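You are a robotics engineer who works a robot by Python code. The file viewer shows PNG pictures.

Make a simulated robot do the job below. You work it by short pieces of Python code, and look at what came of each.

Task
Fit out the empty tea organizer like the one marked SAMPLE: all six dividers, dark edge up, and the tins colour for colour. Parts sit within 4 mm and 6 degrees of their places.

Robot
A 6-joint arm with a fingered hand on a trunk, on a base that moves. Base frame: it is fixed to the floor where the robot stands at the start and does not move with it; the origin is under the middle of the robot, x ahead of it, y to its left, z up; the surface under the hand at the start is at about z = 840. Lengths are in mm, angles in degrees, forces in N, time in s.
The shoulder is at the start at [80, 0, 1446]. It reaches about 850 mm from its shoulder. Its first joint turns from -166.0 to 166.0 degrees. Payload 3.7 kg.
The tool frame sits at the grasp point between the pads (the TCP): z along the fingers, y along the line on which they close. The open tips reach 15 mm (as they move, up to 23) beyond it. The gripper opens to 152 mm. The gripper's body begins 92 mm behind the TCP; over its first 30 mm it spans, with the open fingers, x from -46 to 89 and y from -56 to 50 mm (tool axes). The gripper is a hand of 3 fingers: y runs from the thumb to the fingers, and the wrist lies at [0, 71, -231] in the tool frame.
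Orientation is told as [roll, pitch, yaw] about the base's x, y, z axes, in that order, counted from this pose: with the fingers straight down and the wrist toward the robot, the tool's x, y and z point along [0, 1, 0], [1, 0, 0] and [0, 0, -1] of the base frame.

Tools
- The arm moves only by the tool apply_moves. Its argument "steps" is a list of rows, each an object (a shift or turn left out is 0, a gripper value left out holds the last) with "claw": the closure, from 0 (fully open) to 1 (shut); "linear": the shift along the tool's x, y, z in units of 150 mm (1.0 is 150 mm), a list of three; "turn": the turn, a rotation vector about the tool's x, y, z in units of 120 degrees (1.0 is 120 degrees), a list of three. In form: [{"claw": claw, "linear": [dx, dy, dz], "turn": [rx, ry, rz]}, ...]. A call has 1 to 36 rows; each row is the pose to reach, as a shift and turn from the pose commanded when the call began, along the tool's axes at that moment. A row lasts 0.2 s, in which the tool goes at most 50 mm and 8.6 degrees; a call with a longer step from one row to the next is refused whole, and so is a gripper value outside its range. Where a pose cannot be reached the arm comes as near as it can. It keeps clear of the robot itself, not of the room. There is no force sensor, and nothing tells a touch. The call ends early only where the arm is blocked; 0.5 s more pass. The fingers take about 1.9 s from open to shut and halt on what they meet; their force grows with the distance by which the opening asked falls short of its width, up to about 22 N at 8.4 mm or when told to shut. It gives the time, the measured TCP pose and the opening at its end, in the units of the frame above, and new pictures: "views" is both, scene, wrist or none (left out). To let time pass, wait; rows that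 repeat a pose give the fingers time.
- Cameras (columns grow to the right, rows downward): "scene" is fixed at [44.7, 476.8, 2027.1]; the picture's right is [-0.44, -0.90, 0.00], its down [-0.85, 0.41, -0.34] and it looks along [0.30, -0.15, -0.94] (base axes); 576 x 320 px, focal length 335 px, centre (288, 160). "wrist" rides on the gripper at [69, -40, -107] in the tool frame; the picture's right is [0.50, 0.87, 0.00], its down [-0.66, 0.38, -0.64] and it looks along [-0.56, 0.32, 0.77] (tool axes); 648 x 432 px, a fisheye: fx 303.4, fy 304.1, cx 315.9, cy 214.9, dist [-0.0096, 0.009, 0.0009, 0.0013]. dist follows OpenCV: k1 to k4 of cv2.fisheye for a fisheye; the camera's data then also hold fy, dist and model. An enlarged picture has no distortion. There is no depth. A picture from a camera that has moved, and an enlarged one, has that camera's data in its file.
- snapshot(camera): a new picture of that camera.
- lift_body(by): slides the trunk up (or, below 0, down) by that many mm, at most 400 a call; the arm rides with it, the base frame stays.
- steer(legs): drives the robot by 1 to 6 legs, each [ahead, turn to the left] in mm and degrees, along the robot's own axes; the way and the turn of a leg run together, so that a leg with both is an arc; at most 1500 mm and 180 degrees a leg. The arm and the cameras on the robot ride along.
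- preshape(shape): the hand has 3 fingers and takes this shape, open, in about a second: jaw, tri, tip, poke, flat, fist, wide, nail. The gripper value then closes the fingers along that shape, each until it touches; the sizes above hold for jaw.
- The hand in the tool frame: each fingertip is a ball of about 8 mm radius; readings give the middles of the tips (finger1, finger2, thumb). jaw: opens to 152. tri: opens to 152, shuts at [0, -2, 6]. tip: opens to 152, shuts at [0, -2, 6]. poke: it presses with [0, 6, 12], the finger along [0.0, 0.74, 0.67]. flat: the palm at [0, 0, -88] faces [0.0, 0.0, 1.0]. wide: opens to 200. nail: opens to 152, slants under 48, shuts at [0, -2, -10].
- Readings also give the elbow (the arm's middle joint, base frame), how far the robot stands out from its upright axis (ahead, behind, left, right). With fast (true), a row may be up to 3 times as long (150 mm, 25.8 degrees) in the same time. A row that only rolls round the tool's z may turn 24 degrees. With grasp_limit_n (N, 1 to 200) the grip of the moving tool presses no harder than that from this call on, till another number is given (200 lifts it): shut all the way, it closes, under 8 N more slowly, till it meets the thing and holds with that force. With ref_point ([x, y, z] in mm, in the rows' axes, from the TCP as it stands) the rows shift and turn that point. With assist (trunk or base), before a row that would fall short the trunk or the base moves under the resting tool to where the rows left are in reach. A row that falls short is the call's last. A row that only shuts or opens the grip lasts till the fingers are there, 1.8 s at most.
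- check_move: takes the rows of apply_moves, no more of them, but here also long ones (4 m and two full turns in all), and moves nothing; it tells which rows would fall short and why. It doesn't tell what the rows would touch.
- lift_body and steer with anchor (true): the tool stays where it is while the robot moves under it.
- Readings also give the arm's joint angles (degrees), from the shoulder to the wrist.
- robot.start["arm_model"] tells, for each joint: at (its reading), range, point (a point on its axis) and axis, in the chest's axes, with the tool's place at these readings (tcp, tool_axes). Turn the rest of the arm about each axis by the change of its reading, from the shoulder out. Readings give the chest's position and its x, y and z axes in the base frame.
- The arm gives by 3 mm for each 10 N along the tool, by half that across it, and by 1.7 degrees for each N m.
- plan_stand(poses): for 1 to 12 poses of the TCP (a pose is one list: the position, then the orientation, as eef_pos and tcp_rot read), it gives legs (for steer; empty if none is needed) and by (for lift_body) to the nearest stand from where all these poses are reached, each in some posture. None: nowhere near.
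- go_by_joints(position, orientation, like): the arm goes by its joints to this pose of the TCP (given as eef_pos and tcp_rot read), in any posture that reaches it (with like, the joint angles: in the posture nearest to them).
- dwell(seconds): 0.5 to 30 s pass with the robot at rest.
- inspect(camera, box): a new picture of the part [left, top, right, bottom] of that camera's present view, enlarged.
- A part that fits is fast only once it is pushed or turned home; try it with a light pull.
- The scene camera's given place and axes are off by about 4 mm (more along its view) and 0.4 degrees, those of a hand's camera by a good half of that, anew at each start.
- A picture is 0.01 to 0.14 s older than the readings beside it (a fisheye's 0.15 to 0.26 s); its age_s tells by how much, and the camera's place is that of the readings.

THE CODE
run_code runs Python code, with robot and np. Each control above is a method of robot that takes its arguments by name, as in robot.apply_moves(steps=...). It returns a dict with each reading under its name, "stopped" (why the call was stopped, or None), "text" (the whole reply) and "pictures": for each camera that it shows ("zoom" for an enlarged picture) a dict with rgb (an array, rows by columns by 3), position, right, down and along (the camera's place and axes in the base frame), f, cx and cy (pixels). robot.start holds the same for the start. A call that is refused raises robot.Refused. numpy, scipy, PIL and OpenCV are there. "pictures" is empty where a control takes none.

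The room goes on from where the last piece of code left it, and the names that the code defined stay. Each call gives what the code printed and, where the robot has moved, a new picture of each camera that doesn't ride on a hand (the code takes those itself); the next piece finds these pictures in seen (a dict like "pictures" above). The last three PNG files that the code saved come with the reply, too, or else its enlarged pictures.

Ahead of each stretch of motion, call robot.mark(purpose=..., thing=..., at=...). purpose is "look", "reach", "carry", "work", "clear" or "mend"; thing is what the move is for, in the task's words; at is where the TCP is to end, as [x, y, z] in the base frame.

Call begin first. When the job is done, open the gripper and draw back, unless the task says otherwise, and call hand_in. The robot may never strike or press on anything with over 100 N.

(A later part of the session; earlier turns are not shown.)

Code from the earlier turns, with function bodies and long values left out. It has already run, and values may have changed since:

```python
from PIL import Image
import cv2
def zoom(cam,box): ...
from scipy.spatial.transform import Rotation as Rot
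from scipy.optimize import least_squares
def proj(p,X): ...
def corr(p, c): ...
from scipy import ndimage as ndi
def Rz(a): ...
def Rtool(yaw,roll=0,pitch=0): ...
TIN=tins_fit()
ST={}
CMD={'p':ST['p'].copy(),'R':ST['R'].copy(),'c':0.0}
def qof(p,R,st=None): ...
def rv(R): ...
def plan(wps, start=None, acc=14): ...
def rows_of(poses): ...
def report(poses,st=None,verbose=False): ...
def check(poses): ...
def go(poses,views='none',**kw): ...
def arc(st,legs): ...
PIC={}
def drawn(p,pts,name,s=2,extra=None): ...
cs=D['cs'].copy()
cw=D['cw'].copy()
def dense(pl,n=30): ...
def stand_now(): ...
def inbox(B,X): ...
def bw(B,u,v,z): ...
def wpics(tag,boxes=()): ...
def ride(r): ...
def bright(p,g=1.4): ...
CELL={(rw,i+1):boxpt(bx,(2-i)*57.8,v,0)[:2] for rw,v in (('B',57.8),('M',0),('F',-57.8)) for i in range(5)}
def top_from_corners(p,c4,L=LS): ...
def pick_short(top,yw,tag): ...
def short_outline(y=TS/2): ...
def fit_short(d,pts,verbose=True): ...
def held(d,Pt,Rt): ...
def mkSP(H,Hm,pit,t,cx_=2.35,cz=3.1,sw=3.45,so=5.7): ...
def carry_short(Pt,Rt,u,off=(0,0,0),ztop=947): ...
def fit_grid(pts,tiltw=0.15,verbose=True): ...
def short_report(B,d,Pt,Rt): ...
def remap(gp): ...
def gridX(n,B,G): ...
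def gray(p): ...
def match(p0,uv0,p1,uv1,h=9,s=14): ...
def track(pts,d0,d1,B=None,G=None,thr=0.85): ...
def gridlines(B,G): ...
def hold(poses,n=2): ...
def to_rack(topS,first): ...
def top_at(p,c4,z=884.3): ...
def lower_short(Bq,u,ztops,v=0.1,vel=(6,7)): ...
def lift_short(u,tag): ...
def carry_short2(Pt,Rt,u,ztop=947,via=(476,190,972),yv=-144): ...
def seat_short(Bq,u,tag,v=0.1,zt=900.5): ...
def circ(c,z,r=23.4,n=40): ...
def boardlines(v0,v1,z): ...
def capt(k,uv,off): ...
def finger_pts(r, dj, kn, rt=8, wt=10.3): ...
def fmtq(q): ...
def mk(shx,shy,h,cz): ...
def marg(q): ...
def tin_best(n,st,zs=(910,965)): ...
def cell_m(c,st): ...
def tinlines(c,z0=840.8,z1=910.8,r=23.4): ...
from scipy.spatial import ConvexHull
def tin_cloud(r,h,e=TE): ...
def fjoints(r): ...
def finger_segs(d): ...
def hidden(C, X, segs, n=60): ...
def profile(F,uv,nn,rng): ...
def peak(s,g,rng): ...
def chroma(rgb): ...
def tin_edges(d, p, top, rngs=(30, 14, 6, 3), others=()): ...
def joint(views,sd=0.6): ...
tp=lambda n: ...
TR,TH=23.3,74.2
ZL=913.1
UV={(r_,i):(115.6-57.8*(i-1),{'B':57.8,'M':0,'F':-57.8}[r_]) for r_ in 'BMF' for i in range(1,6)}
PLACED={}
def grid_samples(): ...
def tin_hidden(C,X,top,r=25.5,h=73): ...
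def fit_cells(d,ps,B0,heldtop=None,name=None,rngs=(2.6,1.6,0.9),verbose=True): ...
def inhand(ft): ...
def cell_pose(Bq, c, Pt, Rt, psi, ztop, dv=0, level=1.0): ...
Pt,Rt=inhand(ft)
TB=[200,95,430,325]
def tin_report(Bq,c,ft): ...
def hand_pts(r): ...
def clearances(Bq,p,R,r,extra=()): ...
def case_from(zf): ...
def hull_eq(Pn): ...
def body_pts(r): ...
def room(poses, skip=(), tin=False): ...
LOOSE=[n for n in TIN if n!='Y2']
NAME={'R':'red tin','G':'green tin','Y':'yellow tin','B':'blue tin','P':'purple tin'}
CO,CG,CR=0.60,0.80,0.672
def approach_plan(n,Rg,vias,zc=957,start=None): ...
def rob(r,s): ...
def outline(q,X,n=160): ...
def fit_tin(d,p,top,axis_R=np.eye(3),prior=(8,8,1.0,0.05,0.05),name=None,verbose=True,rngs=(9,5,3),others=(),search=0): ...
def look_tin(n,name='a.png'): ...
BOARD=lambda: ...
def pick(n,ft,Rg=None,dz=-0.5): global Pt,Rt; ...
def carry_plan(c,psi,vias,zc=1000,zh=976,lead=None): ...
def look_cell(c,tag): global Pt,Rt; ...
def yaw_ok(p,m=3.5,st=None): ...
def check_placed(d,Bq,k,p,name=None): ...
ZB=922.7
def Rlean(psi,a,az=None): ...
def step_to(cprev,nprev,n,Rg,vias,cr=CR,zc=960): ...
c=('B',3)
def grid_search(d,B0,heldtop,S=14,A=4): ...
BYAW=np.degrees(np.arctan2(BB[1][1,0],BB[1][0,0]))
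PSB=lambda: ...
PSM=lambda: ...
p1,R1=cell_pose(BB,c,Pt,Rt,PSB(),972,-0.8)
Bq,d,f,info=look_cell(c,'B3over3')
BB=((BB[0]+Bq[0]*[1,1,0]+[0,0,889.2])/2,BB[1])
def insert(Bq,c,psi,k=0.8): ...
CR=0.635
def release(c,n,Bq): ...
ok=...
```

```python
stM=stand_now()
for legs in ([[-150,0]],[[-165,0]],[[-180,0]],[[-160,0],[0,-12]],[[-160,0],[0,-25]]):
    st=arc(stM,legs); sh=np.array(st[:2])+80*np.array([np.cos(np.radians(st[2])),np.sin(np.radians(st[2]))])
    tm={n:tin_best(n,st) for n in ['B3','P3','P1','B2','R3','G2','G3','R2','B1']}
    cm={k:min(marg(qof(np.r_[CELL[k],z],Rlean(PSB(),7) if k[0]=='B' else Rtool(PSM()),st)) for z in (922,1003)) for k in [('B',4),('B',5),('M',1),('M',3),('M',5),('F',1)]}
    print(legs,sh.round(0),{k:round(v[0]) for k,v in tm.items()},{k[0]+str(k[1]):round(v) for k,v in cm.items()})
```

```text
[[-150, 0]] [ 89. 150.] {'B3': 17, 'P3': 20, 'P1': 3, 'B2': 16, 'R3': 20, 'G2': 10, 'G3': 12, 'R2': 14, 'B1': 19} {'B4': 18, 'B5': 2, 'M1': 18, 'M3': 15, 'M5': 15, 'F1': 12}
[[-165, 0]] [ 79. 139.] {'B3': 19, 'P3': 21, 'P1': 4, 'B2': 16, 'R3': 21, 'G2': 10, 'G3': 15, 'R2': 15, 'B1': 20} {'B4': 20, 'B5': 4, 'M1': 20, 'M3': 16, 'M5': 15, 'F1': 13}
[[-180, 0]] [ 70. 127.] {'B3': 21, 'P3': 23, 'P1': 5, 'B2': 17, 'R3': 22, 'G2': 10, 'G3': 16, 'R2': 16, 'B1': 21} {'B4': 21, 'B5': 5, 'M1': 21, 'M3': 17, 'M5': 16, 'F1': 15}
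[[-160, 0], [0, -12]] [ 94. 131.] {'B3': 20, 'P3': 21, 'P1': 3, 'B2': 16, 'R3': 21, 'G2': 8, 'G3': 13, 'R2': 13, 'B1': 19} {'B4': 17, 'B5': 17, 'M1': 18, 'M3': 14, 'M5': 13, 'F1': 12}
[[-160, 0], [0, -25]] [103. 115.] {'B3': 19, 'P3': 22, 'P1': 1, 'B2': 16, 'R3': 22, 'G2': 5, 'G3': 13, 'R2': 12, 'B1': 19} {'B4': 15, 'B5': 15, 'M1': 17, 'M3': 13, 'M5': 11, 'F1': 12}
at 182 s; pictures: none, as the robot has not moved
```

```python
legs=[[-170,0],[0,-12]]; stN=arc(stM,legs); print(np.round(stN,1))
for yw in (-185,-175,-165,-155): print(yw,[fmtq(qof(np.r_[TIN['B3'][:2],z],Rlean(yw,7),stN)) for z in (911,990)])
def unride(p,R,st0,st1):
    a=st0[2]-st1[2]; return np.r_[st0[:2],0]+Rz(a)@(np.array(p)-np.r_[st1[:2],0]),Rz(a)@R
pp,Rp=unride([*TIN['B3'][:2],958],Rlean(-170,7),stM,stN); print(pp)
p0=CMD['p'].copy()
poses=plan([dict(p=p0+[0,0,14],v=16,r=6),dict(p=p0+[-8,6,26],r=14),dict(p=pp,R=Rp,c=CO)])
report(poses); room(poses[1:]); check(poses)
```

```text
[  24.6   73.6   38.  1386.7]
-185 [[98, 6, 110, 32, -85, 129], [98, 12, 121, 32, -99, 137]]
-175 [[100, 8, 108, 37, -90, 119], [100, 14, 118, 38, -104, 130]]
-165 [[102, 10, 105, 42, -96, 111], [102, 16, 116, 44, -108, 122]]
-155 [[103, 12, 102, 45, -103, 103], [103, 18, 112, 49, -114, 115]]
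[486.36  10.42 958.  ]
rows 7 joint margins [ 63.  78.  34. 119.  11.  51.] max step 12.3
clear {}
every row is in reach
fingertips at the last pose, as now bent (base frame): [[481.0, -26.0, 954.0], [458.0, 32.0, 948.0], [520.0, 23.0, 954.0]]
at 182 s; pictures: scene
```

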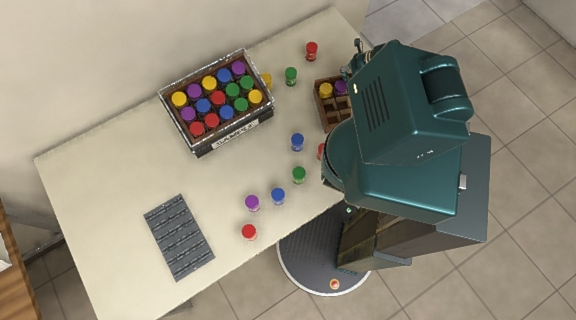

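```python
pp,Rp=unride([*TIN['B3'][:2],958],Rlean(-160,7),stM,stN)
robot.mark(purpose='reach',thing='blue tin',at=[*TIN['B3'][:2],ZL])
r=go(plan([dict(p=p0+[0,0,14],v=16,r=6),dict(p=p0+[-8,6,26],r=14),dict(p=pp,R=Rp,c=CO)]))
r=robot.steer(legs=legs); ride(r); print(r['stopped'],CMD['p'])
ft=look_tin('B3'); print(ft['top'])
```

```text
err [-0.1 -0.6  0.6] [-0.38 -0.01 -0.1 ]
t 183.7 pos [486.3, 9.8, 958.6] rot [6.4, 3.3, -147.9] w 61.6 stopped None
 q [102.1, 14.1, 0.0, 110.5, 44.8, -106.4, 114.0] base [133.3, 205.2, 49.9] chest [133.6, 204.2, 1386.7]
 tips [[32.4, 19.3, 5.8], [-32.2, 18.4, 5.8], [0.3, -38.2, 6.2]]
t 186.3 pos [327.5, -192.8, 960.1] rot [6.1, 3.6, -159.7] w 61.6 stopped None
 q [102.3, 14.4, 0.0, 110.2, 45.1, -106.6, 114.1] base [17.9, 68.3, 38.2] chest [21.6, 69.2, 1386.4]
 tips [[32.4, 19.3, 5.8], [-32.2, 18.4, 5.8], [0.3, -38.2, 6.2]]
sync: shift [-159.  -202.6    1.9] [  0.01  -0.13 -11.91] meas-cmd [ 0.1 -0.6  0.2] [0.01 0.02 0.02] fit 1.4
None [ 327.36 -192.2   959.94]
tin fit d [-0.73 -4.51 -0.3 ] tilt [0.01 0.01] inliers 139 of 150
[ 328.45 -193.42  912.8 ]
at 186 s; pictures: scene, a.png
```

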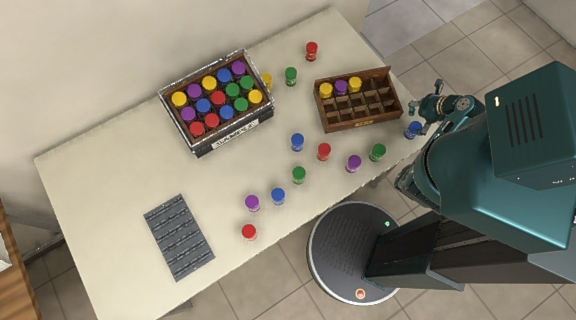

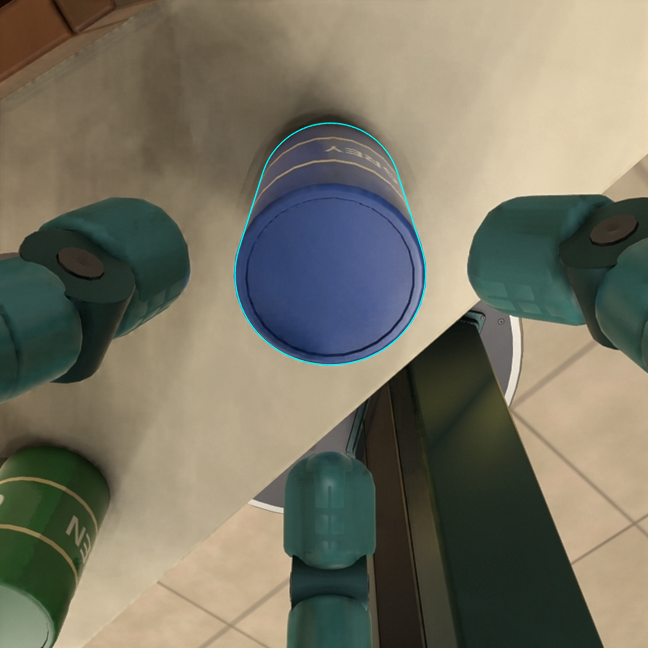

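```python
for k,n in [('P2pre','P2'),('Y3pre','Y3'),('B3pre','B3')]:
    dd=PIC[k]; f_=fit_tin(dd,dd['z'][0],np.r_[(ft['top'] if n=='B3' else TIN[n])[:2],ZL],prior=(10,10,10,0.03,0.03),search=3)
zz=zoom('scene',[235,40,430,245]); q=corr(zz,cs)
drawn(q,[dense(np.array([bw(BB,u,v,895) for u,v in[(153,86),(153,-95),(-153,-95),(-153,86)]]),4)]+[circ(TIN[n],913) for n in LOOSE],'a.png',3)
```

```text
tin fit d [-0.23 -0.34 -1.17] tilt [-0. -0.] inliers 122 of 134
tin fit d [ 0.21 -0.07  0.64] tilt [0. 0.] inliers 156 of 159
tin fit d [-0.22  0.19 -0.99] tilt [0. 0.] inliers 142 of 150
at 186 s; pictures: a.png
```

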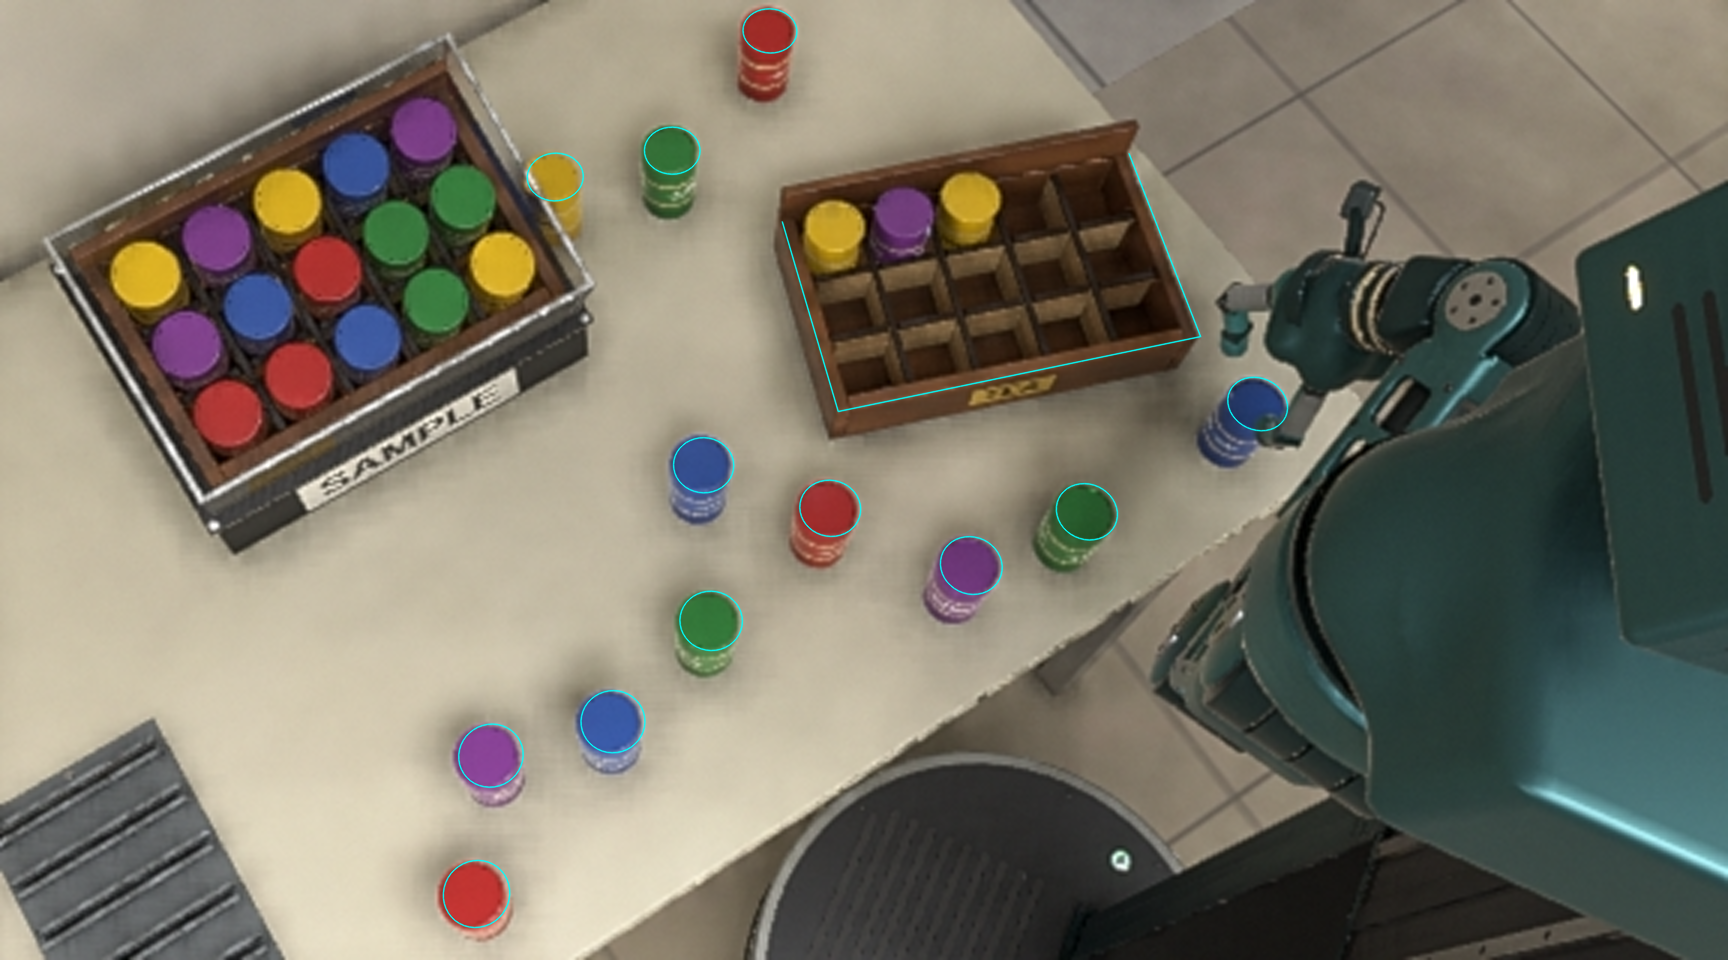

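```python
def carry_plan(c,psi,vias,zc=1000,zh=976,lead=None,dv=None):
    pT,RT=cell_pose(BB,c,Pt,Rt,psi,zh,dv=(-1.2 if c[0]=='B' else 0) if dv is None else dv); p0=CMD['p'].copy()
    last=np.array(vias[-1]['p'][:2]) if vias else p0[:2]; u=(pT[:2]-last)/np.linalg.norm(pT[:2]-last)
    first=np.array(vias[0]['p'][:2]) if vias else pT[:2]; u0=(first-p0[:2])/np.linalg.norm(first-p0[:2])
    w=[dict(p=p0+[0,0,12],v=12,r=4)]+(lead or [dict(p=[*(p0[:2]+6*u0),zc],v=40,r=18)])+vias+[dict(p=[*(pT[:2]-5*u),zc],R=RT,r=14),dict(p=pT,R=RT,v=14)]
    poses=hold(plan(w)); report(poses); o=room(poses,tin=True)
    txt=robot.check_move(steps=rows_of(poses))['text']; assert txt.startswith('every row'),txt
    assert min(o.values())>3.5,o
    return poses
def look_cell(c,tag):
    global Pt,Rt
    d=wpics(tag,(TB,[310,40,570,300],[60,40,320,300]))
    oth=BOARD()+[(bw(BB,*UV[k],870),bw(BB,*UV[k],907),28.) for k in PLACED]
    f=fit_tin(d,d['z'][0],CMD['p']+CMD['R']@Pt,axis_R=CMD['R']@Rt,prior=(1,1,0.5,0.7,0.7),rngs=(10,6,3),others=oth)
    Pt,Rt=inhand(f)
    Bs=grid_search(d,BB,f['top'],S=7,A=1.5)
    Bq,Go,info=fit_cells(d,d['z'],Bs,f['top'],name='b.png',rngs=(2.2,1.5,0.9)); t,b=tin_report(Bq,c,f); print('box shift',(Bq[0]-BB[0]).round(1),rv(Bq[1]@BB[1].T)[2].round(2))
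    im=np.array(Image.open('b.png')); q=corr(d['z'][0],cw); uv=proj(q,f['top']+tin_cloud(TR,TH)@f['R'].T); hv=ConvexHull(uv).vertices
    cv2.polylines(im,[np.round(uv[hv]*16).astype(np.int32)],True,(0,255,255),1,cv2.LINE_AA,4); Image.fromarray(im[:,:1296]).save('b.png')
    info['off']=b[:2]; return Bq,d,f,info
def adopt(Bq,w=0.6):
    global BB
    yq=np.degrees(np.arctan2(Bq[1][1,0],Bq[1][0,0])); y0=np.degrees(np.arctan2(BB[1][1,0],BB[1][0,0]))
    BB=(BB[0]*(1-w)+w*np.r_[Bq[0][:2],889.2],Rz(y0*(1-w)+w*yq))
    for k in CELL: CELL[k]=bw(BB,*UV[k],890)[:2]
pick('B3',ft,dz=-2)
c=('B',4); poses=carry_plan(c,PSB(),[],zc=988,lead=[dict(p=CMD['p']+[22,5,77],v=40,r=40)],dv=-2.5)
robot.mark(purpose='carry',thing='blue tin',at=[*CELL[c],933])
r=go(poses)
Bq,d,f,info=look_cell(c,'B4over')
```

```text
err [-1.1 -0.2  0.9] [0.01 0.02 0.02]
t 188.7 pos [326.8, -193.2, 912.0] rot [6.1, 3.6, -159.7] w 46.4 stopped None
 q [102.3, 11.3, 0.0, 103.1, 43.5, -99.4, 106.8] base [18.0, 68.3, 38.2] chest [22.2, 69.5, 1387.0]
 tips [[24.8, 13.9, 5.4], [-25.2, 14.2, 4.3], [-0.5, -30.2, 5.2]]
tin fit d [ 3.17 -2.12 -0.18] tilt [3.51 3.52] inliers 64 of 109
in hand [ 3.9 -2.7 -1.3]
rows 12 joint margins [ 62.  78.  37. 120.   8.  53.] max step 7.8
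clear {'B3cell': 11.4, 'box': 8.0, 'board': 7.4}
err [-0.6 -1.6 -0.6] [ 0.16 -0.04  0.23]
t 191.6 pos [568.6, -134.6, 972.4] rot [10.5, 5.8, -132.4] w 46.6 stopped None
 q [75.1, 36.6, 0.0, 73.6, 44.3, -92.4, 101.4] base [18.0, 68.3, 38.2] chest [22.4, 69.5, 1387.0]
 tips [[24.8, 13.9, 5.4], [-25.2, 14.2, 4.3], [-0.5, -30.2, 5.2]]
tin fit d [ 0.15 -0.28 -0.05] tilt [0.24 0.75] inliers 60 of 108
search score 0.4 shift [-0.1  0.5  0. ] yaw -0.75
grid d [-0.06 -0.1   1.02] rot [0.03 0.05 0.29] offs [-0.  -0.   0.   0.5 -0.  -0.5] inliers [0, 74, 0, 24, 54, 59] of 247
tin rel. cell: top [ -0.1  -1.6 975. ] bottom [ -0.1  -2.6 902. ]
box shift [-0.2  0.4  1. ] -0.46
at 192 s; pictures: scene, b.png
```

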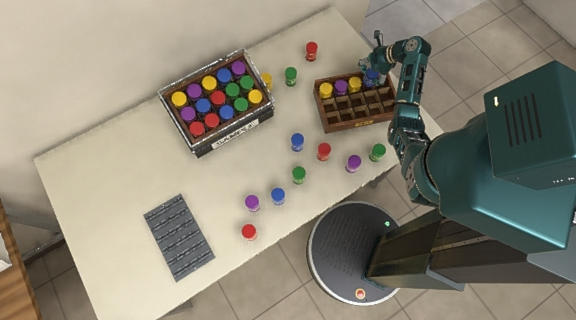

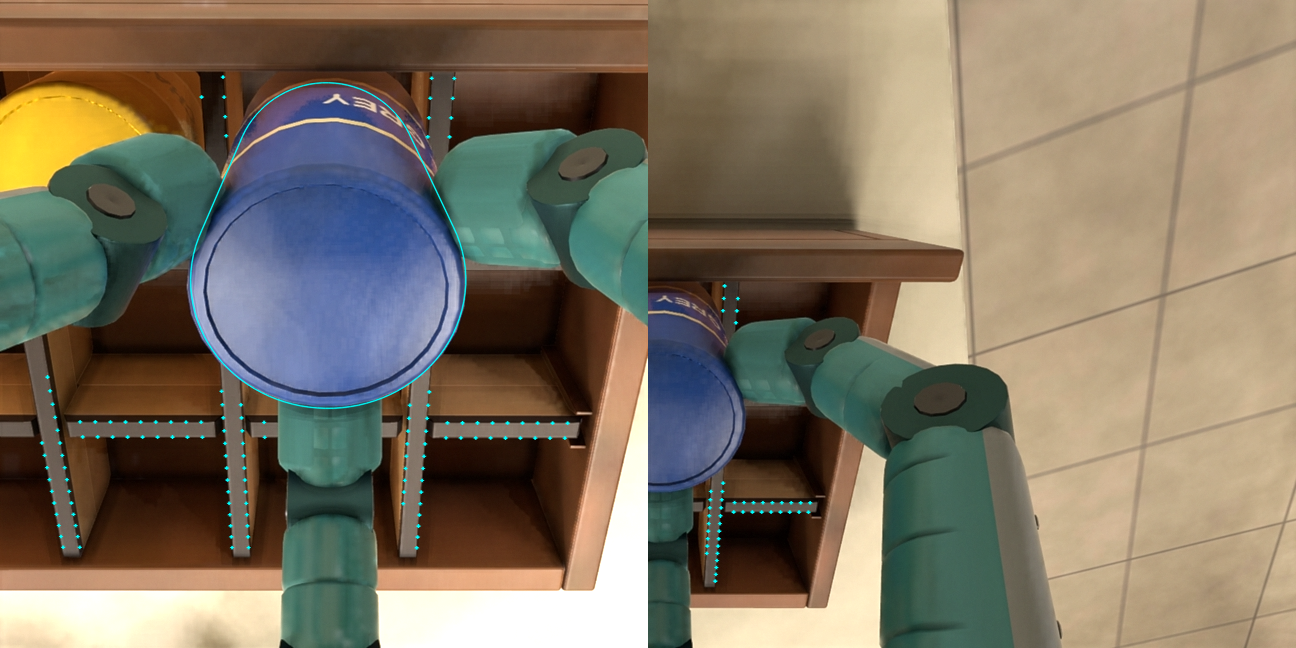

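```python
def ridge_scan(dd,p,top,Rm,r,zs,sign=1,arc_=55):
    q=corr(p,cw); g=cv2.GaussianBlur(p['rgb'].astype(np.float32)[...,:2].sum(2),(0,0),0.7); a0=np.arctan2(*(q['position']-top)[1::-1]); out=[]
    for z in zs:
        a=a0+np.radians(np.linspace(-arc_,arc_,60)); u=proj(q,top+np.c_[r*np.cos(a),r*np.sin(a),np.full(60,z)]@Rm.T)
        out.append(np.median(cv2.remap(g,u[None,:,0].astype(np.float32),u[None,:,1].astype(np.float32),cv2.INTER_LINEAR)))
    return np.array(out)
zs_=np.arange(-72,-10,0.25)
for k,n in [('P2pre','P2'),('Y3pre','Y3'),('B3pre','B3'),('Y2at','Y2')]:
    dd=PIC[k]; f_=fit_tin(dd,dd['z'][0],np.r_[TIN[n][:2],ZL],prior=(10,10,1,0.03,0.03),search=3,verbose=False)
    s=ridge_scan(dd,dd['z'][0],f_['top'],np.eye(3),22.95,zs_); s=s-ndi.median_filter(s,41)
    o=[]
    for lo,hi in((-65,-45),(-42,-20)):
        m=(zs_>lo)&(zs_<hi); w=np.clip(s[m]-0.4*s[m].max(),0,None); o.append((zs_[m]*w).sum()/w.sum())
    # groove
    q=corr(dd['z'][0],cw); g=dd['z'][0]['rgb'].astype(np.float32).sum(2); a0=np.arctan2(*(f_['top']-q['position'])[1::-1]); rr=np.arange(18,22.5,0.05); v=[]
    for r_ in rr:
        a=a0+np.radians(np.linspace(-80,80,60)); u=proj(q,f_['top']+np.c_[r_*np.cos(a),r_*np.sin(a),np.full(60,-0.3)]); v.append(np.mean(cv2.remap(g,u[None,:,0].astype(np.float32),u[None,:,1].astype(np.float32),cv2.INTER_LINEAR)))
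    print(k,'rings',np.round(o,2),'groove r',rr[np.argmin(v)].round(2))
dd=PIC['B3grip']; drawn(corr(dd['z'][0],cw),tinlines(TIN['B3'][:2],ZL-74.2,ZL,23.0),'a.png',1)
```

```text
P2pre rings [-52.64 -25.4 ] groove r 20.25
Y3pre rings [-51.12 -24.56] groove r 20.15
B3pre rings [-53.21 -25.97] groove r 20.25
Y2at rings [-51.14 -24.42] groove r 20.0
at 192 s; pictures: a.png
```

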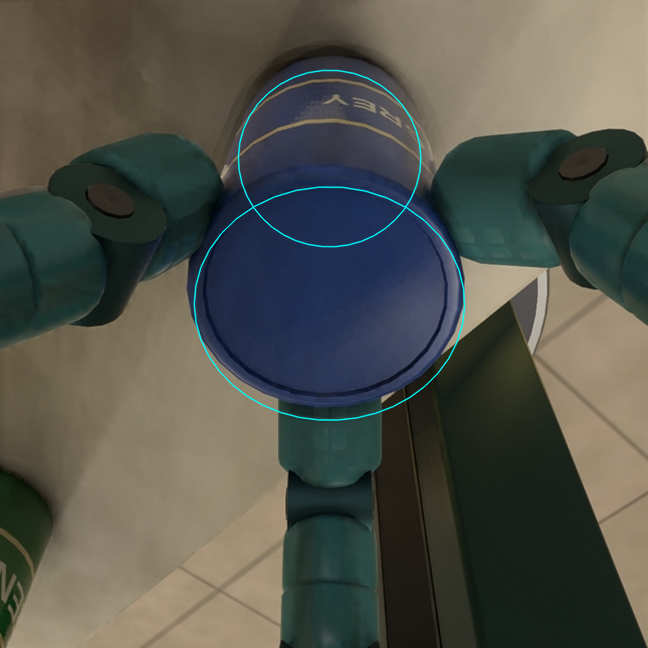

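```python
RINGS=(-52.5,-25.5)
def fit_held(d,p,top,axis_R,prior=(3,3,0.8,1.5,1.5),others=(),rngs=(22,10,5,3),verbose=True,name=None):
    q=corr(p,cw); segs=finger_segs(d)+list(others); x=np.zeros(5); pr=np.array(prior,float); H,W=p['rgb'].shape[:2]
    Rm=lambda x: Rot.from_rotvec(np.radians([x[3],x[4],0])).as_matrix()@axis_R
    place=lambda x,L: top+x[:3]+L@Rm(x).T
    cl=(q['position']-top)@axis_R; a0=np.arctan2(cl[1],cl[0]); rgb=cv2.GaussianBlur(p['rgb'].astype(np.float32),(0,0),0.7)
    Fg=np.log(rgb[...,1]+rgb[...,0]*0.3+rgb[...,2]*0.2+10); Fc=chroma(p['rgb']); cuv=proj(q,top)[0]
    c0=np.median(cv2.getRectSubPix(Fc,(41,41),tuple(map(float,cuv))).reshape(-1,3),0); Fs=np.minimum(np.linalg.norm(Fc-c0,axis=2),60).astype(np.float32)
    arcs=[(22.95,RINGS[0],a0+np.radians(np.linspace(-62,62,36)),1),(22.95,RINGS[1],a0+np.radians(np.linspace(-62,62,36)),1),(20.2,-0.3,a0+np.pi+np.radians(np.linspace(-105,105,60)),-1)]
    L0=tin_cloud(TR,TH)
    for it,rng in enumerate(rngs):
        M=[]
        for r_,z,a,sg_ in arcs:
            L=np.c_[r_*np.cos(a),r_*np.sin(a),np.full(len(a),z)]; X=place(x,L); u0=proj(q,X); t=np.gradient(u0,axis=0); t/=np.linalg.norm(t,axis=1)[:,None]; nn=np.stack([t[:,1],-t[:,0]],1)
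            ok=~hidden(q['position'],X,segs); s=np.arange(-rng-4,rng+4.01,0.5); uv=u0[:,None]+s[None,:,None]*nn[:,None]
            v=cv2.remap(Fg,uv[...,0].astype(np.float32),uv[...,1].astype(np.float32),cv2.INTER_LINEAR,borderMode=cv2.BORDER_REPLICATE)*sg_
            g=np.minimum(v[:,8:-8]-v[:,:-16],v[:,8:-8]-v[:,16:]); 
            if it==0: g=ndi.median_filter(g,size=(9,1),mode='nearest')
            off,st=peak(s[8:-8],g,rng); ok&=st>0.035; M.append((L[ok],(u0+off[:,None]*nn)[ok],nn[ok],0.5))
        if it>0:
            a,b,w,nn=outline(q,place(x,L0),120); L=L0[a]*(1-w)+L0[b]*w; X=place(x,L); u0=proj(q,X); ok=~hidden(q['position'],X,segs)
            sv,g=profile(Fs,u0,nn,min(rng,5)); off,st=peak(sv,g,min(rng,5)); ok&=st>5; M.append((L[ok],(u0+off[:,None]*nn)[ok],nn[ok],0.25))
        res=lambda x: [((proj(q,place(x,L))-tg)*nn).sum(1) if len(L) else np.zeros(0) for L,tg,nn,w in M]
        x=least_squares(lambda x: np.r_[np.concatenate([rob(r_,max(1.0,rng/5))*m[3] for r_,m in zip(res(x),M)]),x/pr],x).x
    inl=[int((np.abs(r_)<1.3).sum()) for r_ in res(x)]
    if verbose: print('held fit d',x[:3].round(2),'tilt',x[3:].round(2),'inliers',inl)
    f=dict(top=top+x[:3],R=Rm(x),x=x,inl=sum(inl),parts=inl)
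    f['lines']=[proj(q,place(x,np.c_[r_*np.cos(a),r_*np.sin(a),np.full(len(a),z)])) for r_,z,a,s_ in arcs]; uv=proj(q,place(x,L0)); hv=ConvexHull(uv).vertices; f['lines'].append(uv[np.r_[hv,hv[0]]])
    if name:
        im=bright(p,1.15)['rgb'].astype(np.uint8).copy(); cv2.polylines(im,[np.round(l*16).astype(np.int32) for l in f['lines']],False,(0,255,255),1,cv2.LINE_AA,4); Image.fromarray(im).save(name)
    return f
for k,n in [('P2grip','P2'),('Y3grip','Y3'),('B3grip','B3')]:
    dd=PIC[k]; f_=fit_held(dd,dd['z'][0],np.r_[TIN[n][:2],ZL],np.eye(3),name='a.png'); print('  in hand',(dd['R'].T@(f_['top']-dd['p'])).round(1))
Pt,Rt=dd['R'].T@(f_['top']-dd['p']),dd['R'].T@f_['R']
f=fit_held(d,d['z'][0],CMD['p']+CMD['R']@Pt,CMD['R']@Rt,prior=(1,1,0.5,0.8,0.8),others=BOARD(),rngs=(10,6,3),name='b.png'); Pt,Rt=inhand(f); tin_report(Bq,c,f)
```

```text
held fit d [ 0.55 -0.   -1.46] tilt [ 0.41 -0.51] inliers [30, 25, 36, 66]
  in hand [0.5 0.2 1. ]
held fit d [ 1.78 -1.23 -0.51] tilt [-0.39 -0.9 ] inliers [35, 23, 57, 58]
  in hand [ 2.9 -0.8 -1.2]
held fit d [ 2.49 -1.19  0.02] tilt [-1.19  0.14] inliers [32, 30, 54, 65]
  in hand [ 2.8 -2.4 -1.6]
held fit d [ 0.03 -0.11  0.05] tilt [-0.03 -0.14] inliers [29, 29, 55, 29]
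tin rel. cell: top [  0.3  -2.9 975.2] bottom [ -1.5   4.4 902.6]
at 192 s; pictures: a.png, b.png
```

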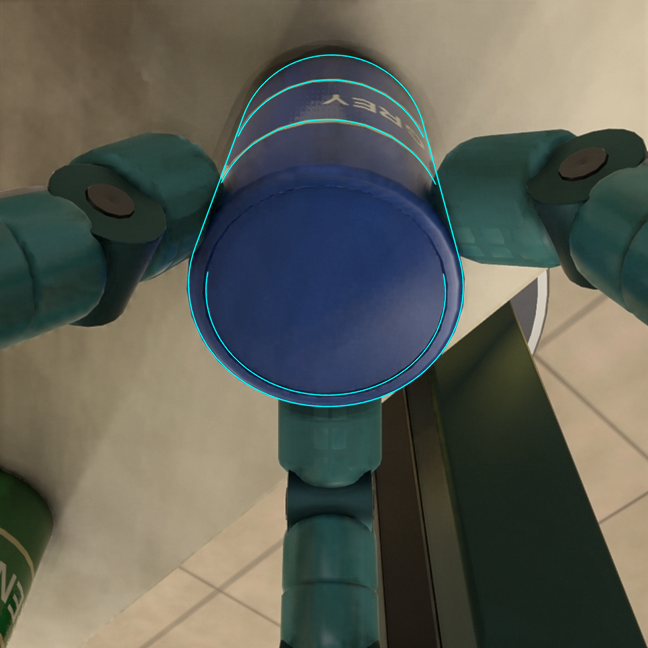

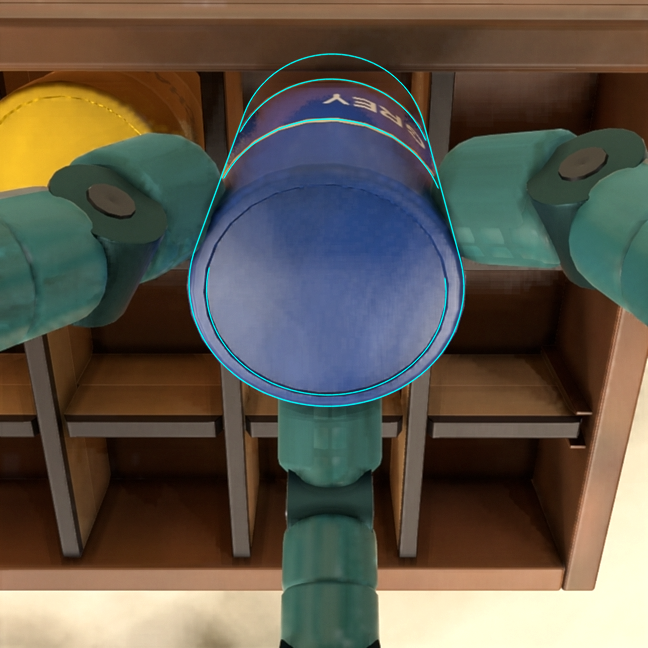

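```python
def pick(n,ft,Rg=None,dz=-0.5,off=1.0):
    global Pt,Rt
    Rg=CMD['R'] if Rg is None else Rg; xy=ft['top'][:2]; TIN[n][:2]=xy
    pg=np.r_[xy,ZL+dz-6]-Rg@np.array([0.866*off,-0.5*off,6])
    poses=plan([dict(p=pg+[0,0,17],R=Rg,v=12,r=5),dict(p=pg,v=12)])
    r=go(poses+[(pg,Rg,CO),(pg,Rg,CG)])
    rr=np.linalg.norm(np.array(r['fingertips'])[:,:2],axis=1); assert (np.abs(rr-29.3)<3).all(),rr
    d=wpics(n+'grip',(TB,)); f=fit_held(d,d['z'][0],np.r_[xy,ZL],np.eye(3),name='a.png'); Pt,Rt=inhand(f); print('in hand',Pt.round(1))
    LOOSE.remove(n); assert np.abs(f['x'][3:]).max()<2.5 and f['inl']>90; return f
def look_cell(c,tag):
    global Pt,Rt
    d=wpics(tag,(TB,[310,40,570,300],[60,40,320,300]))
    oth=BOARD()+[(bw(BB,*UV[k],870),bw(BB,*UV[k],907),28.) for k in PLACED]
    f=fit_held(d,d['z'][0],CMD['p']+CMD['R']@Pt,CMD['R']@Rt,prior=(1,1,0.5,0.8,0.8),others=oth,rngs=(10,6,3))
    Pt,Rt=inhand(f)
    Bs=grid_search(d,BB,f['top'],S=7,A=1.5)
    Bq,Go,info=fit_cells(d,d['z'],Bs,f['top'],name='b.png',rngs=(2.2,1.5,0.9)); t,b=tin_report(Bq,c,f); print('box shift',(Bq[0]-BB[0]).round(1),rv(Bq[1]@BB[1].T)[2].round(2))
    im=np.array(Image.open('b.png')); cv2.polylines(im,[np.round(l*16).astype(np.int32) for l in f['lines']],False,(0,255,255),1,cv2.LINE_AA,4); Image.fromarray(im[:,:1296]).save('b.png')
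    info['off']=b[:2]; info['good']=info['long']>15 and info['short']>25 and f['inl']>70 and np.abs(b[:2]).max()<3.6; return Bq,d,f,info
def insert(Bq,c,psi,k=0.8):
    back=c[0]=='B'; dv=-0.8 if back else 0
    zt=936 if back else ZB+0.8
    z1=min(971,inbox(Bq,CMD['p']+CMD['R']@Pt)[0,2]-2)
    p1,R=cell_pose(Bq,c,Pt,Rt,psi,z1,dv); p2,R=cell_pose(Bq,c,Pt,Rt,psi,zt,dv)
    mid=lambda p,R: p+R@(Pt+Rt@[0,0,-55])
    e=(mid(p1,R)-mid(CMD['p'],CMD['R']))*[1,1,0]*(1-k); p1=p1-e; p2=p2-e
    print('fingers',clearances(Bq,p2,R,35.4))
    r=go(plan([dict(p=p1,R=R,v=5,r=2),dict(p=p1-[0,0,9],v=6,r=2),dict(p=p2,R=R,v=14)]))
    d=wpics('in',(TB,)); oth=BOARD()+[(bw(BB,*UV[k_],870),bw(BB,*UV[k_],907),28.) for k_ in PLACED]+[(bw(BB,*UV[c],840),bw(BB,*UV[c],862),36.)]
    f=fit_held(d,d['z'][0],CMD['p']+CMD['R']@Pt,CMD['R']@Rt,prior=(1,1,2,0.5,0.5),rngs=(12,6,3),others=oth,name='c.png')
    ok=np.abs(f['x'][:3]).max()<2.5 and abs(ST['p'][2]-CMD['p'][2])<3 and f['inl']>40
    print('in place' if ok else 'CHECK'); return ok
adopt(Bq)
p1,R1=cell_pose(Bq,c,Pt,Rt,PSB(),973,-0.8)
robot.mark(purpose='mend',thing='blue tin',at=p1.tolist())
r=go(hold(plan([dict(p=p1,R=R1,v=12)])))
Bq,d,f,info=look_cell(c,'B4over2')
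if info['good']:
    robot.mark(purpose='carry',thing='blue tin',at=[*CELL[c],933])
    ok=insert(Bq,c,PSB())
    if ok: ok=release(c,'B3',Bq)
```

```text
err [-0.7 -0.6  0. ] [-0.05  0.06 -0.16]
t 193.5 pos [570.2, -134.2, 971.1] rot [4.9, 4.0, -133.4] w 46.6 stopped None
 q [74.5, 41.2, 0.0, 65.8, 43.1, -93.8, 103.6] base [18.0, 68.3, 38.2] chest [22.4, 69.4, 1387.0]
 tips [[24.8, 13.9, 5.4], [-25.2, 14.2, 4.3], [-0.5, -30.2, 5.2]]
held fit d [-0.07 -0.16  0.04] tilt [ 0.35 -0.22] inliers [29, 31, 55, 29]
search score 0.4 shift [0.1 0.4 0. ] yaw 0.75
grid d [ 0.55 -1.02  0.6 ] rot [ 0.05  0.02 -0.6 ] offs [ 0.   0.  -0.   0.3 -0.1 -0.3] inliers [0, 65, 0, 33, 47, 58] of 230
tin rel. cell: top [  0.1  -2.  973.4] bottom [  0.6  -1.8 900.5]
box shift [ 0.6 -0.6  0.6] 0.15
fingers {'board': 4.7, 'B3': 2.0, 'rim': 21.1}
err [-1.1 -0.6 -0.9] [-0.06  0.19 -0.04]
t 195.0 pos [570.8, -134.4, 932.7] rot [4.9, 3.5, -133.3] w 46.6 stopped None
 q [74.3, 40.5, 0.0, 59.0, 42.5, -88.2, 98.5] base [18.0, 68.3, 38.2] chest [22.4, 69.4, 1387.0]
 tips [[24.8, 13.9, 5.4], [-25.2, 14.2, 4.3], [-0.5, -30.2, 5.2]]
held fit d [ 0.19 -0.04  0.17] tilt [0.02 0.07] inliers [0, 10, 56, 29]
in place
err [ 0.6  0.8 -1.6] [-0.06  0.19 -0.04]
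t 196.7 pos [572.5, -133.0, 938.0] rot [4.9, 3.5, -133.3] w 57.5 stopped None
 q [74.2, 40.6, 0.0, 60.0, 42.4, -89.0, 99.4] base [18.0, 68.3, 38.2] chest [22.3, 69.5, 1387.0]
 tips [[31.7, 17.9, 5.3], [-31.6, 18.0, 5.8], [0.3, -36.1, 4.4]]
('B', 4) top rel. cell [  0.7   0.8 925.4] inliers 73 of 80
settled
at 197 s; pictures: scene, b.png, c.png
```

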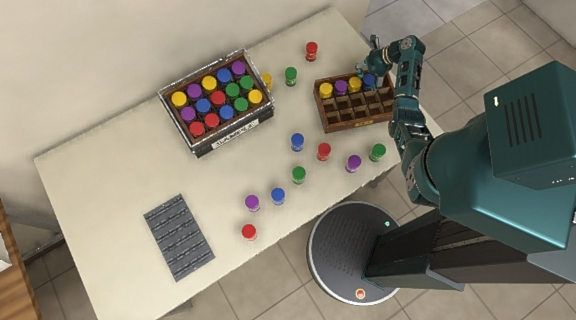

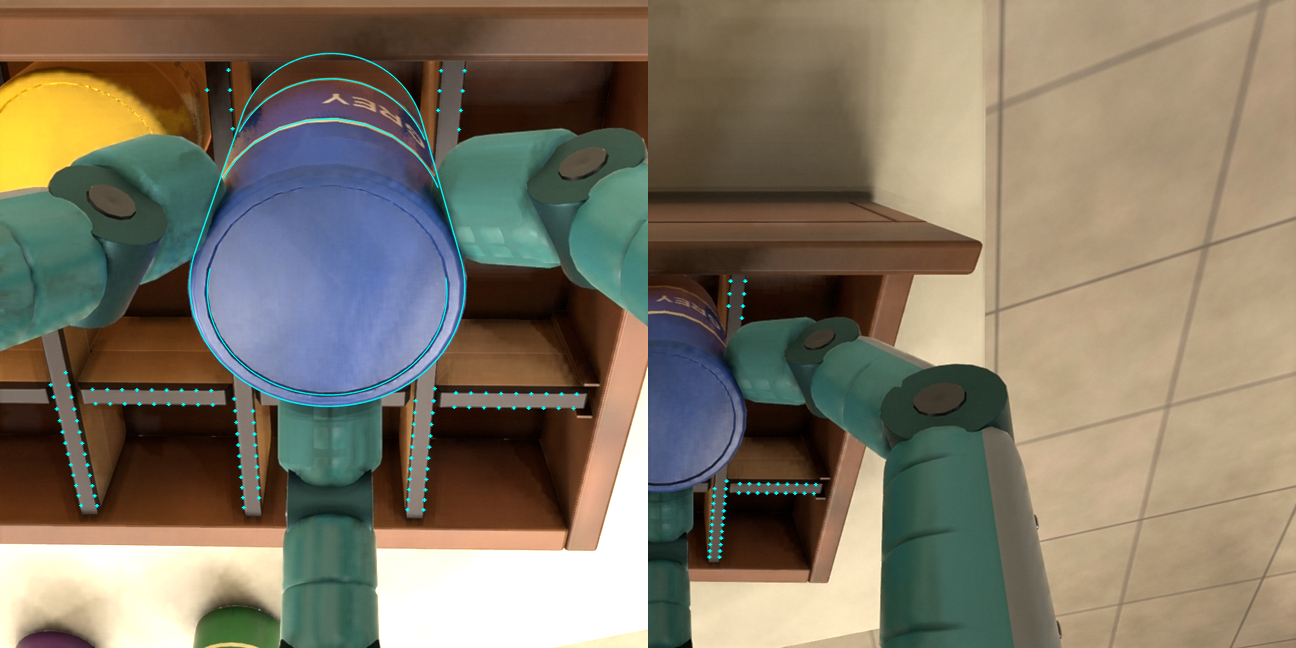

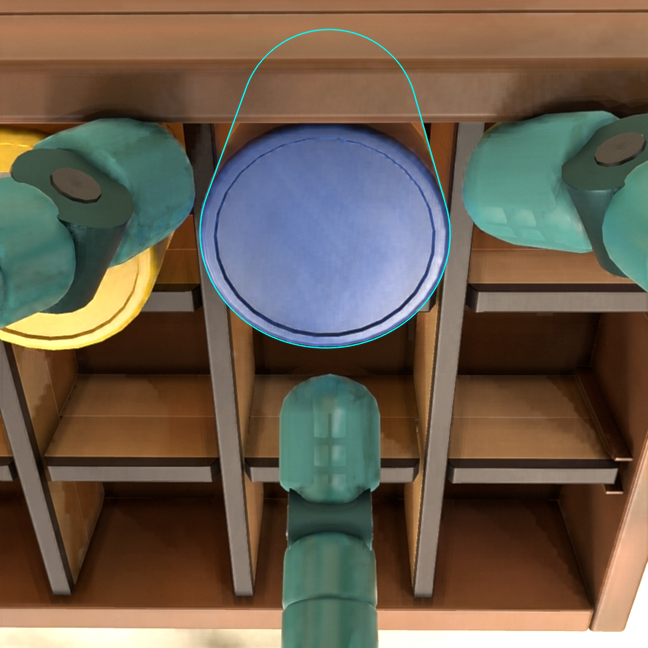

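```python
def step_to(n,Rg,vias=(),zc=960):
    vias=list(vias); p0=CMD['p'].copy(); xy=TIN[n][:2]; last=np.array(vias[-1]['p'][:2]) if vias else p0[:2]; u=(xy-last)/np.linalg.norm(xy-last)
    first=np.array(vias[0]['p'][:2]) if vias else xy; u0=(first-p0[:2])/np.linalg.norm(first-p0[:2])
    w=[dict(p=[*p0[:2],max(p0[2]+8,944)],v=16,r=5),dict(p=[*(p0[:2]+8*u0),zc+2],r=14)]+vias+[dict(p=[*(xy-12*u),zc],R=Rg,c=CO,r=14),dict(p=[*xy,ZL+30],v=20)]
    poses=hold(plan(w)); report(poses); o=room(poses[1:]); txt=robot.check_move(steps=rows_of(poses))['text']
    assert txt.startswith('every row'),txt
    assert min(o.values())>3.5,o
    robot.mark(purpose='reach',thing=NAME[n[0]],at=[*xy,ZL])
    r=go(poses); ft=look_tin(n); print(ft['top']); return ft
adopt(Bq,0.4)
for yw in (-110,-100): print(yw,[fmtq(qof(np.r_[TIN['P3'][:2],z],Rlean(yw,6))) for z in (911,1000)])
ft=step_to('P3',Rlean(-104,6))
```

```text
-110 [[-16, 10, 105, 7, -73, 163], [-16, 17, 117, 7, -91, 165]]
-100 [[-14, 10, 105, 16, -75, 151], [-14, 17, 116, 15, -92, 156]]
rows 20 joint margins [ 90.  70.  23. 121.  13.  15.] max step 9.7
clear {'P3': 16.4}
err [0.2 1.5 2.8] [-0.02 -0.1  -0.04]
t 200.8 pos [334.6, 471.3, 945.9] rot [5.3, 3.0, -103.9] w 62.2 stopped None
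 q [-14.7, 12.3, 0.0, 110.1, 12.0, -80.6, 157.5] base [17.9, 68.3, 38.2] chest [22.1, 69.4, 1387.0]
 tips [[32.2, 19.1, 5.4], [-32.8, 19.2, 5.3], [-0.4, -38.5, 5.7]]
tin fit d [ 0.95  3.4  -0.33] tilt [-0.    0.01] inliers 76 of 115
[335.37 473.21 912.77]
at 201 s; pictures: scene, a.png
```

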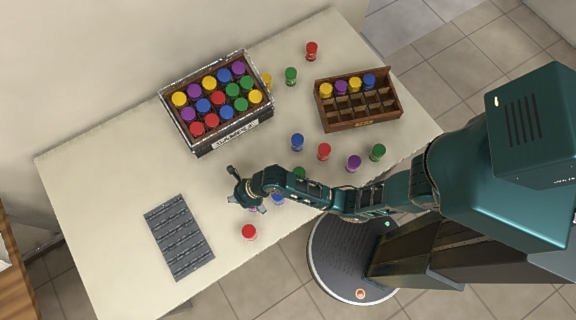

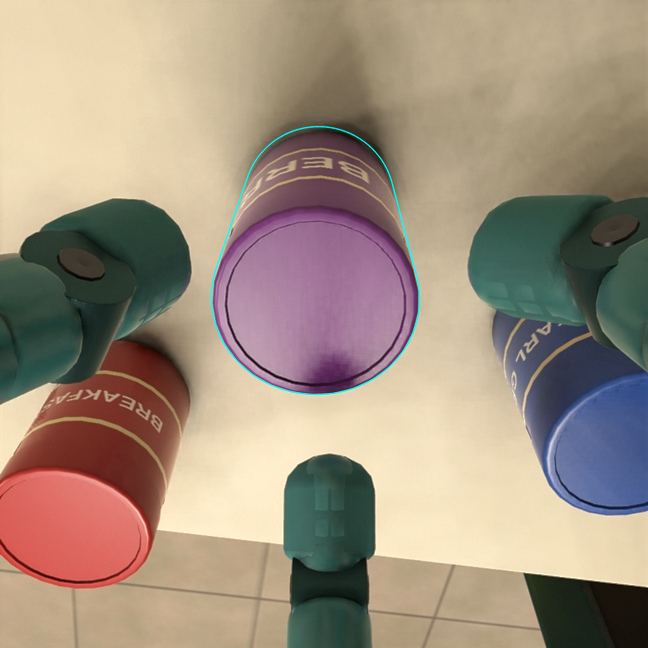

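```python
pick('P3',ft,dz=-2,off=2)
c=('B',5); poses=carry_plan(c,PSB(),[dict(p=[430,170,1000],R=Rlean(-122,6),r=90),dict(p=[497,-165,997],R=Rlean(-134,6),r=55)],zc=992,lead=[dict(p=CMD['p']+[2,-6,89],v=40,r=18)])
robot.mark(purpose='carry',thing='purple tin',at=[*CELL[c],933])
r=go(poses)
Bq,d,f,info=look_cell(c,'B5over'); print(info)
```

```text
err [ 0.9  1.6 -0.6] [ 0.17 -0.15 -0.04]
t 203.0 pos [333.8, 474.1, 910.3] rot [5.3, 3.2, -103.9] w 46.6 stopped None
 q [-15.0, 10.1, 0.0, 104.8, 12.2, -73.2, 156.1] base [18.0, 68.3, 38.2] chest [22.3, 69.8, 1387.0]
 tips [[24.5, 13.6, 5.0], [-26.1, 15.3, 5.3], [0.0, -28.9, 4.9]]
held fit d [-1.07 -0.12  0.49] tilt [-0.19 -1.39] inliers [28, 29, 56, 57]
in hand [ 1.5 -1.1 -2.5]
rows 24 joint margins [ 83.  72.  15. 118.   4.  13.] max step 14.0
clear {'B1': 20.2, 'R2': 15.8, 'G3': 16.0, 'B2': 16.0, 'B4cell': 11.1, 'box': 8.0, 'board': 6.4}
err [-2.  -0.   0.6] [-0.03 -0.11  0.16]
t 208.3 pos [557.7, -190.0, 973.1] rot [3.9, 2.9, -133.1] w 46.6 stopped None
 q [79.7, 48.1, 0.0, 52.7, 43.0, -93.8, 95.9] base [18.0, 68.3, 38.2] chest [22.4, 69.3, 1387.0]
 tips [[24.5, 13.6, 5.0], [-25.4, 15.0, 5.0], [0.0, -28.9, 4.9]]
held fit d [ 0.18 -0.04  0.12] tilt [ 0.   -0.14] inliers [31, 29, 56, 46]
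search score 0.4 shift [ 2.3 -2.3  0. ] yaw -1.5
grid d [-1.12  1.16 -0.07] rot [0.04 0.   1.28] offs [-0.   0.  -0.1 -0.   0.   0.1] inliers [1, 38, 4, 0, 37, 40] of 149
tin rel. cell: top [  1.1  -2.  976.3] bottom [  1.1  -1.8 903.3]
box shift [ 1.2 -1.1 -0.1] -0.22
{'long': 39, 'short': 81, 'off': array([ 1.1 , -1.81]), 'good': np.True_}
at 208 s; pictures: scene, a.png, b.png
```

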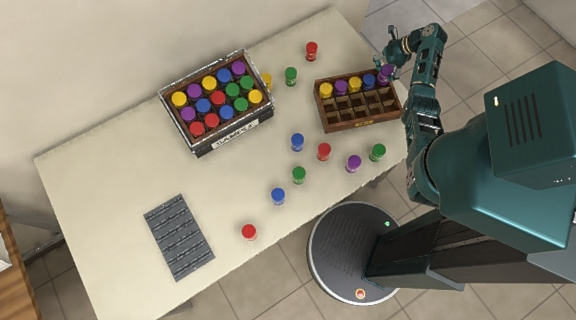

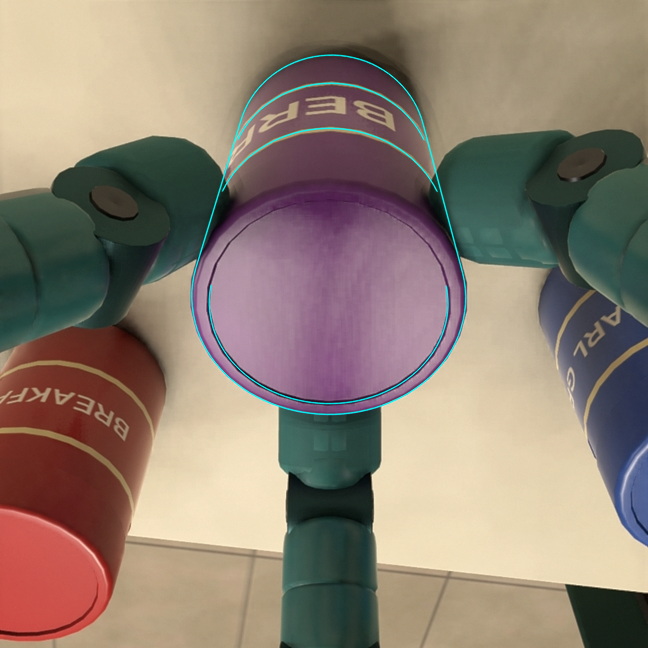

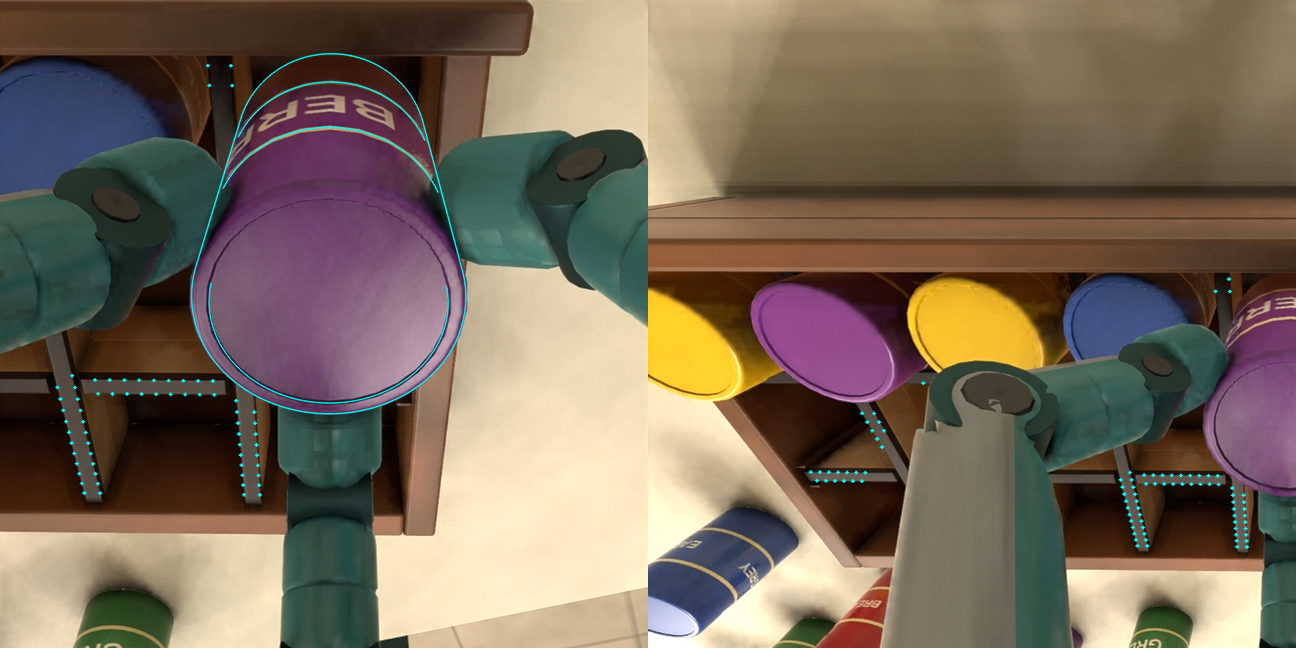

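```python
assert info['good']
ok=insert(Bq,c,PSB())
if ok: ok=release(c,'P3',Bq)
adopt(Bq,0.4)
for n in ('P1','G2'):
  for yw in (-180,-165,-150,-135):
    print(n,yw,[fmtq(qof(np.r_[TIN[n][:2],z],Rtool(yw))) for z in (911,960,995)])
```

```text
fingers {'board': 2.7, 'B4': 1.3, 'rim': 21.4}
err [-0.   0.3 -0.7] [-0.03 -0.26  0.16]
t 209.8 pos [560.4, -190.7, 931.5] rot [3.9, 2.9, -133.1] w 46.6 stopped None
 q [79.7, 49.1, 0.0, 41.6, 43.0, -86.5, 89.1] base [18.0, 68.3, 38.2] chest [22.4, 69.4, 1387.0]
 tips [[24.5, 13.6, 5.0], [-25.4, 15.0, 5.0], [0.0, -28.9, 4.9]]
held fit d [ 0.36 -0.11  0.36] tilt [0.04 0.06] inliers [0, 8, 58, 20]
in place
err [ 0.3  0.7 -0.1] [-0.03 -0.26  0.16]
t 211.7 pos [560.7, -190.3, 938.1] rot [3.9, 2.9, -133.1] w 53.7 stopped None
 q [79.6, 49.2, 0.0, 42.8, 42.9, -87.3, 90.1] base [18.0, 68.3, 38.2] chest [22.2, 69.5, 1387.0]
 tips [[30.1, 17.9, 5.8], [-31.2, 18.9, 6.1], [-0.1, -34.9, 6.0]]
('B', 5) top rel. cell [ -0.2   0.6 924. ] inliers 70 of 75
settled
P1 -180 [[51, -21, 138, 9, -77, 168], [51, -17, 147, 9, -90, 170], [51, -12, 152, 9, -101, 171]]
P1 -165 [[57, -20, 137, 21, -83, 150], [57, -15, 146, 21, -95, 154], [57, -10, 151, 22, -105, 158]]
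P1 -150 [[62, -18, 135, 31, -91, 134], [62, -13, 144, 32, -102, 141], [62, -8, 149, 34, -111, 147]]
P1 -135 [[64, -15, 133, 38, -101, 122], [64, -10, 141, 41, -110, 130], [64, -5, 146, 44, -118, 138]]
G2 -180 [[80, -12, 131, 26, -87, 144], [80, -8, 139, 26, -98, 149], [80, -3, 144, 27, -107, 154]]
G2 -165 [[83, -10, 129, 34, -95, 130], [83, -6, 137, 35, -105, 138], [83, -1, 142, 37, -113, 143]]
G2 -150 [[85, -7, 126, 40, -104, 119], [85, -3, 134, 43, -113, 127], [85, 1, 139, 46, -120, 134]]
G2 -135 [[85, -4, 123, 44, -113, 108], [85, 0, 131, 49, -121, 118], [85, 4, 135, 53, -127, 126]]
at 212 s; pictures: scene, c.png
```

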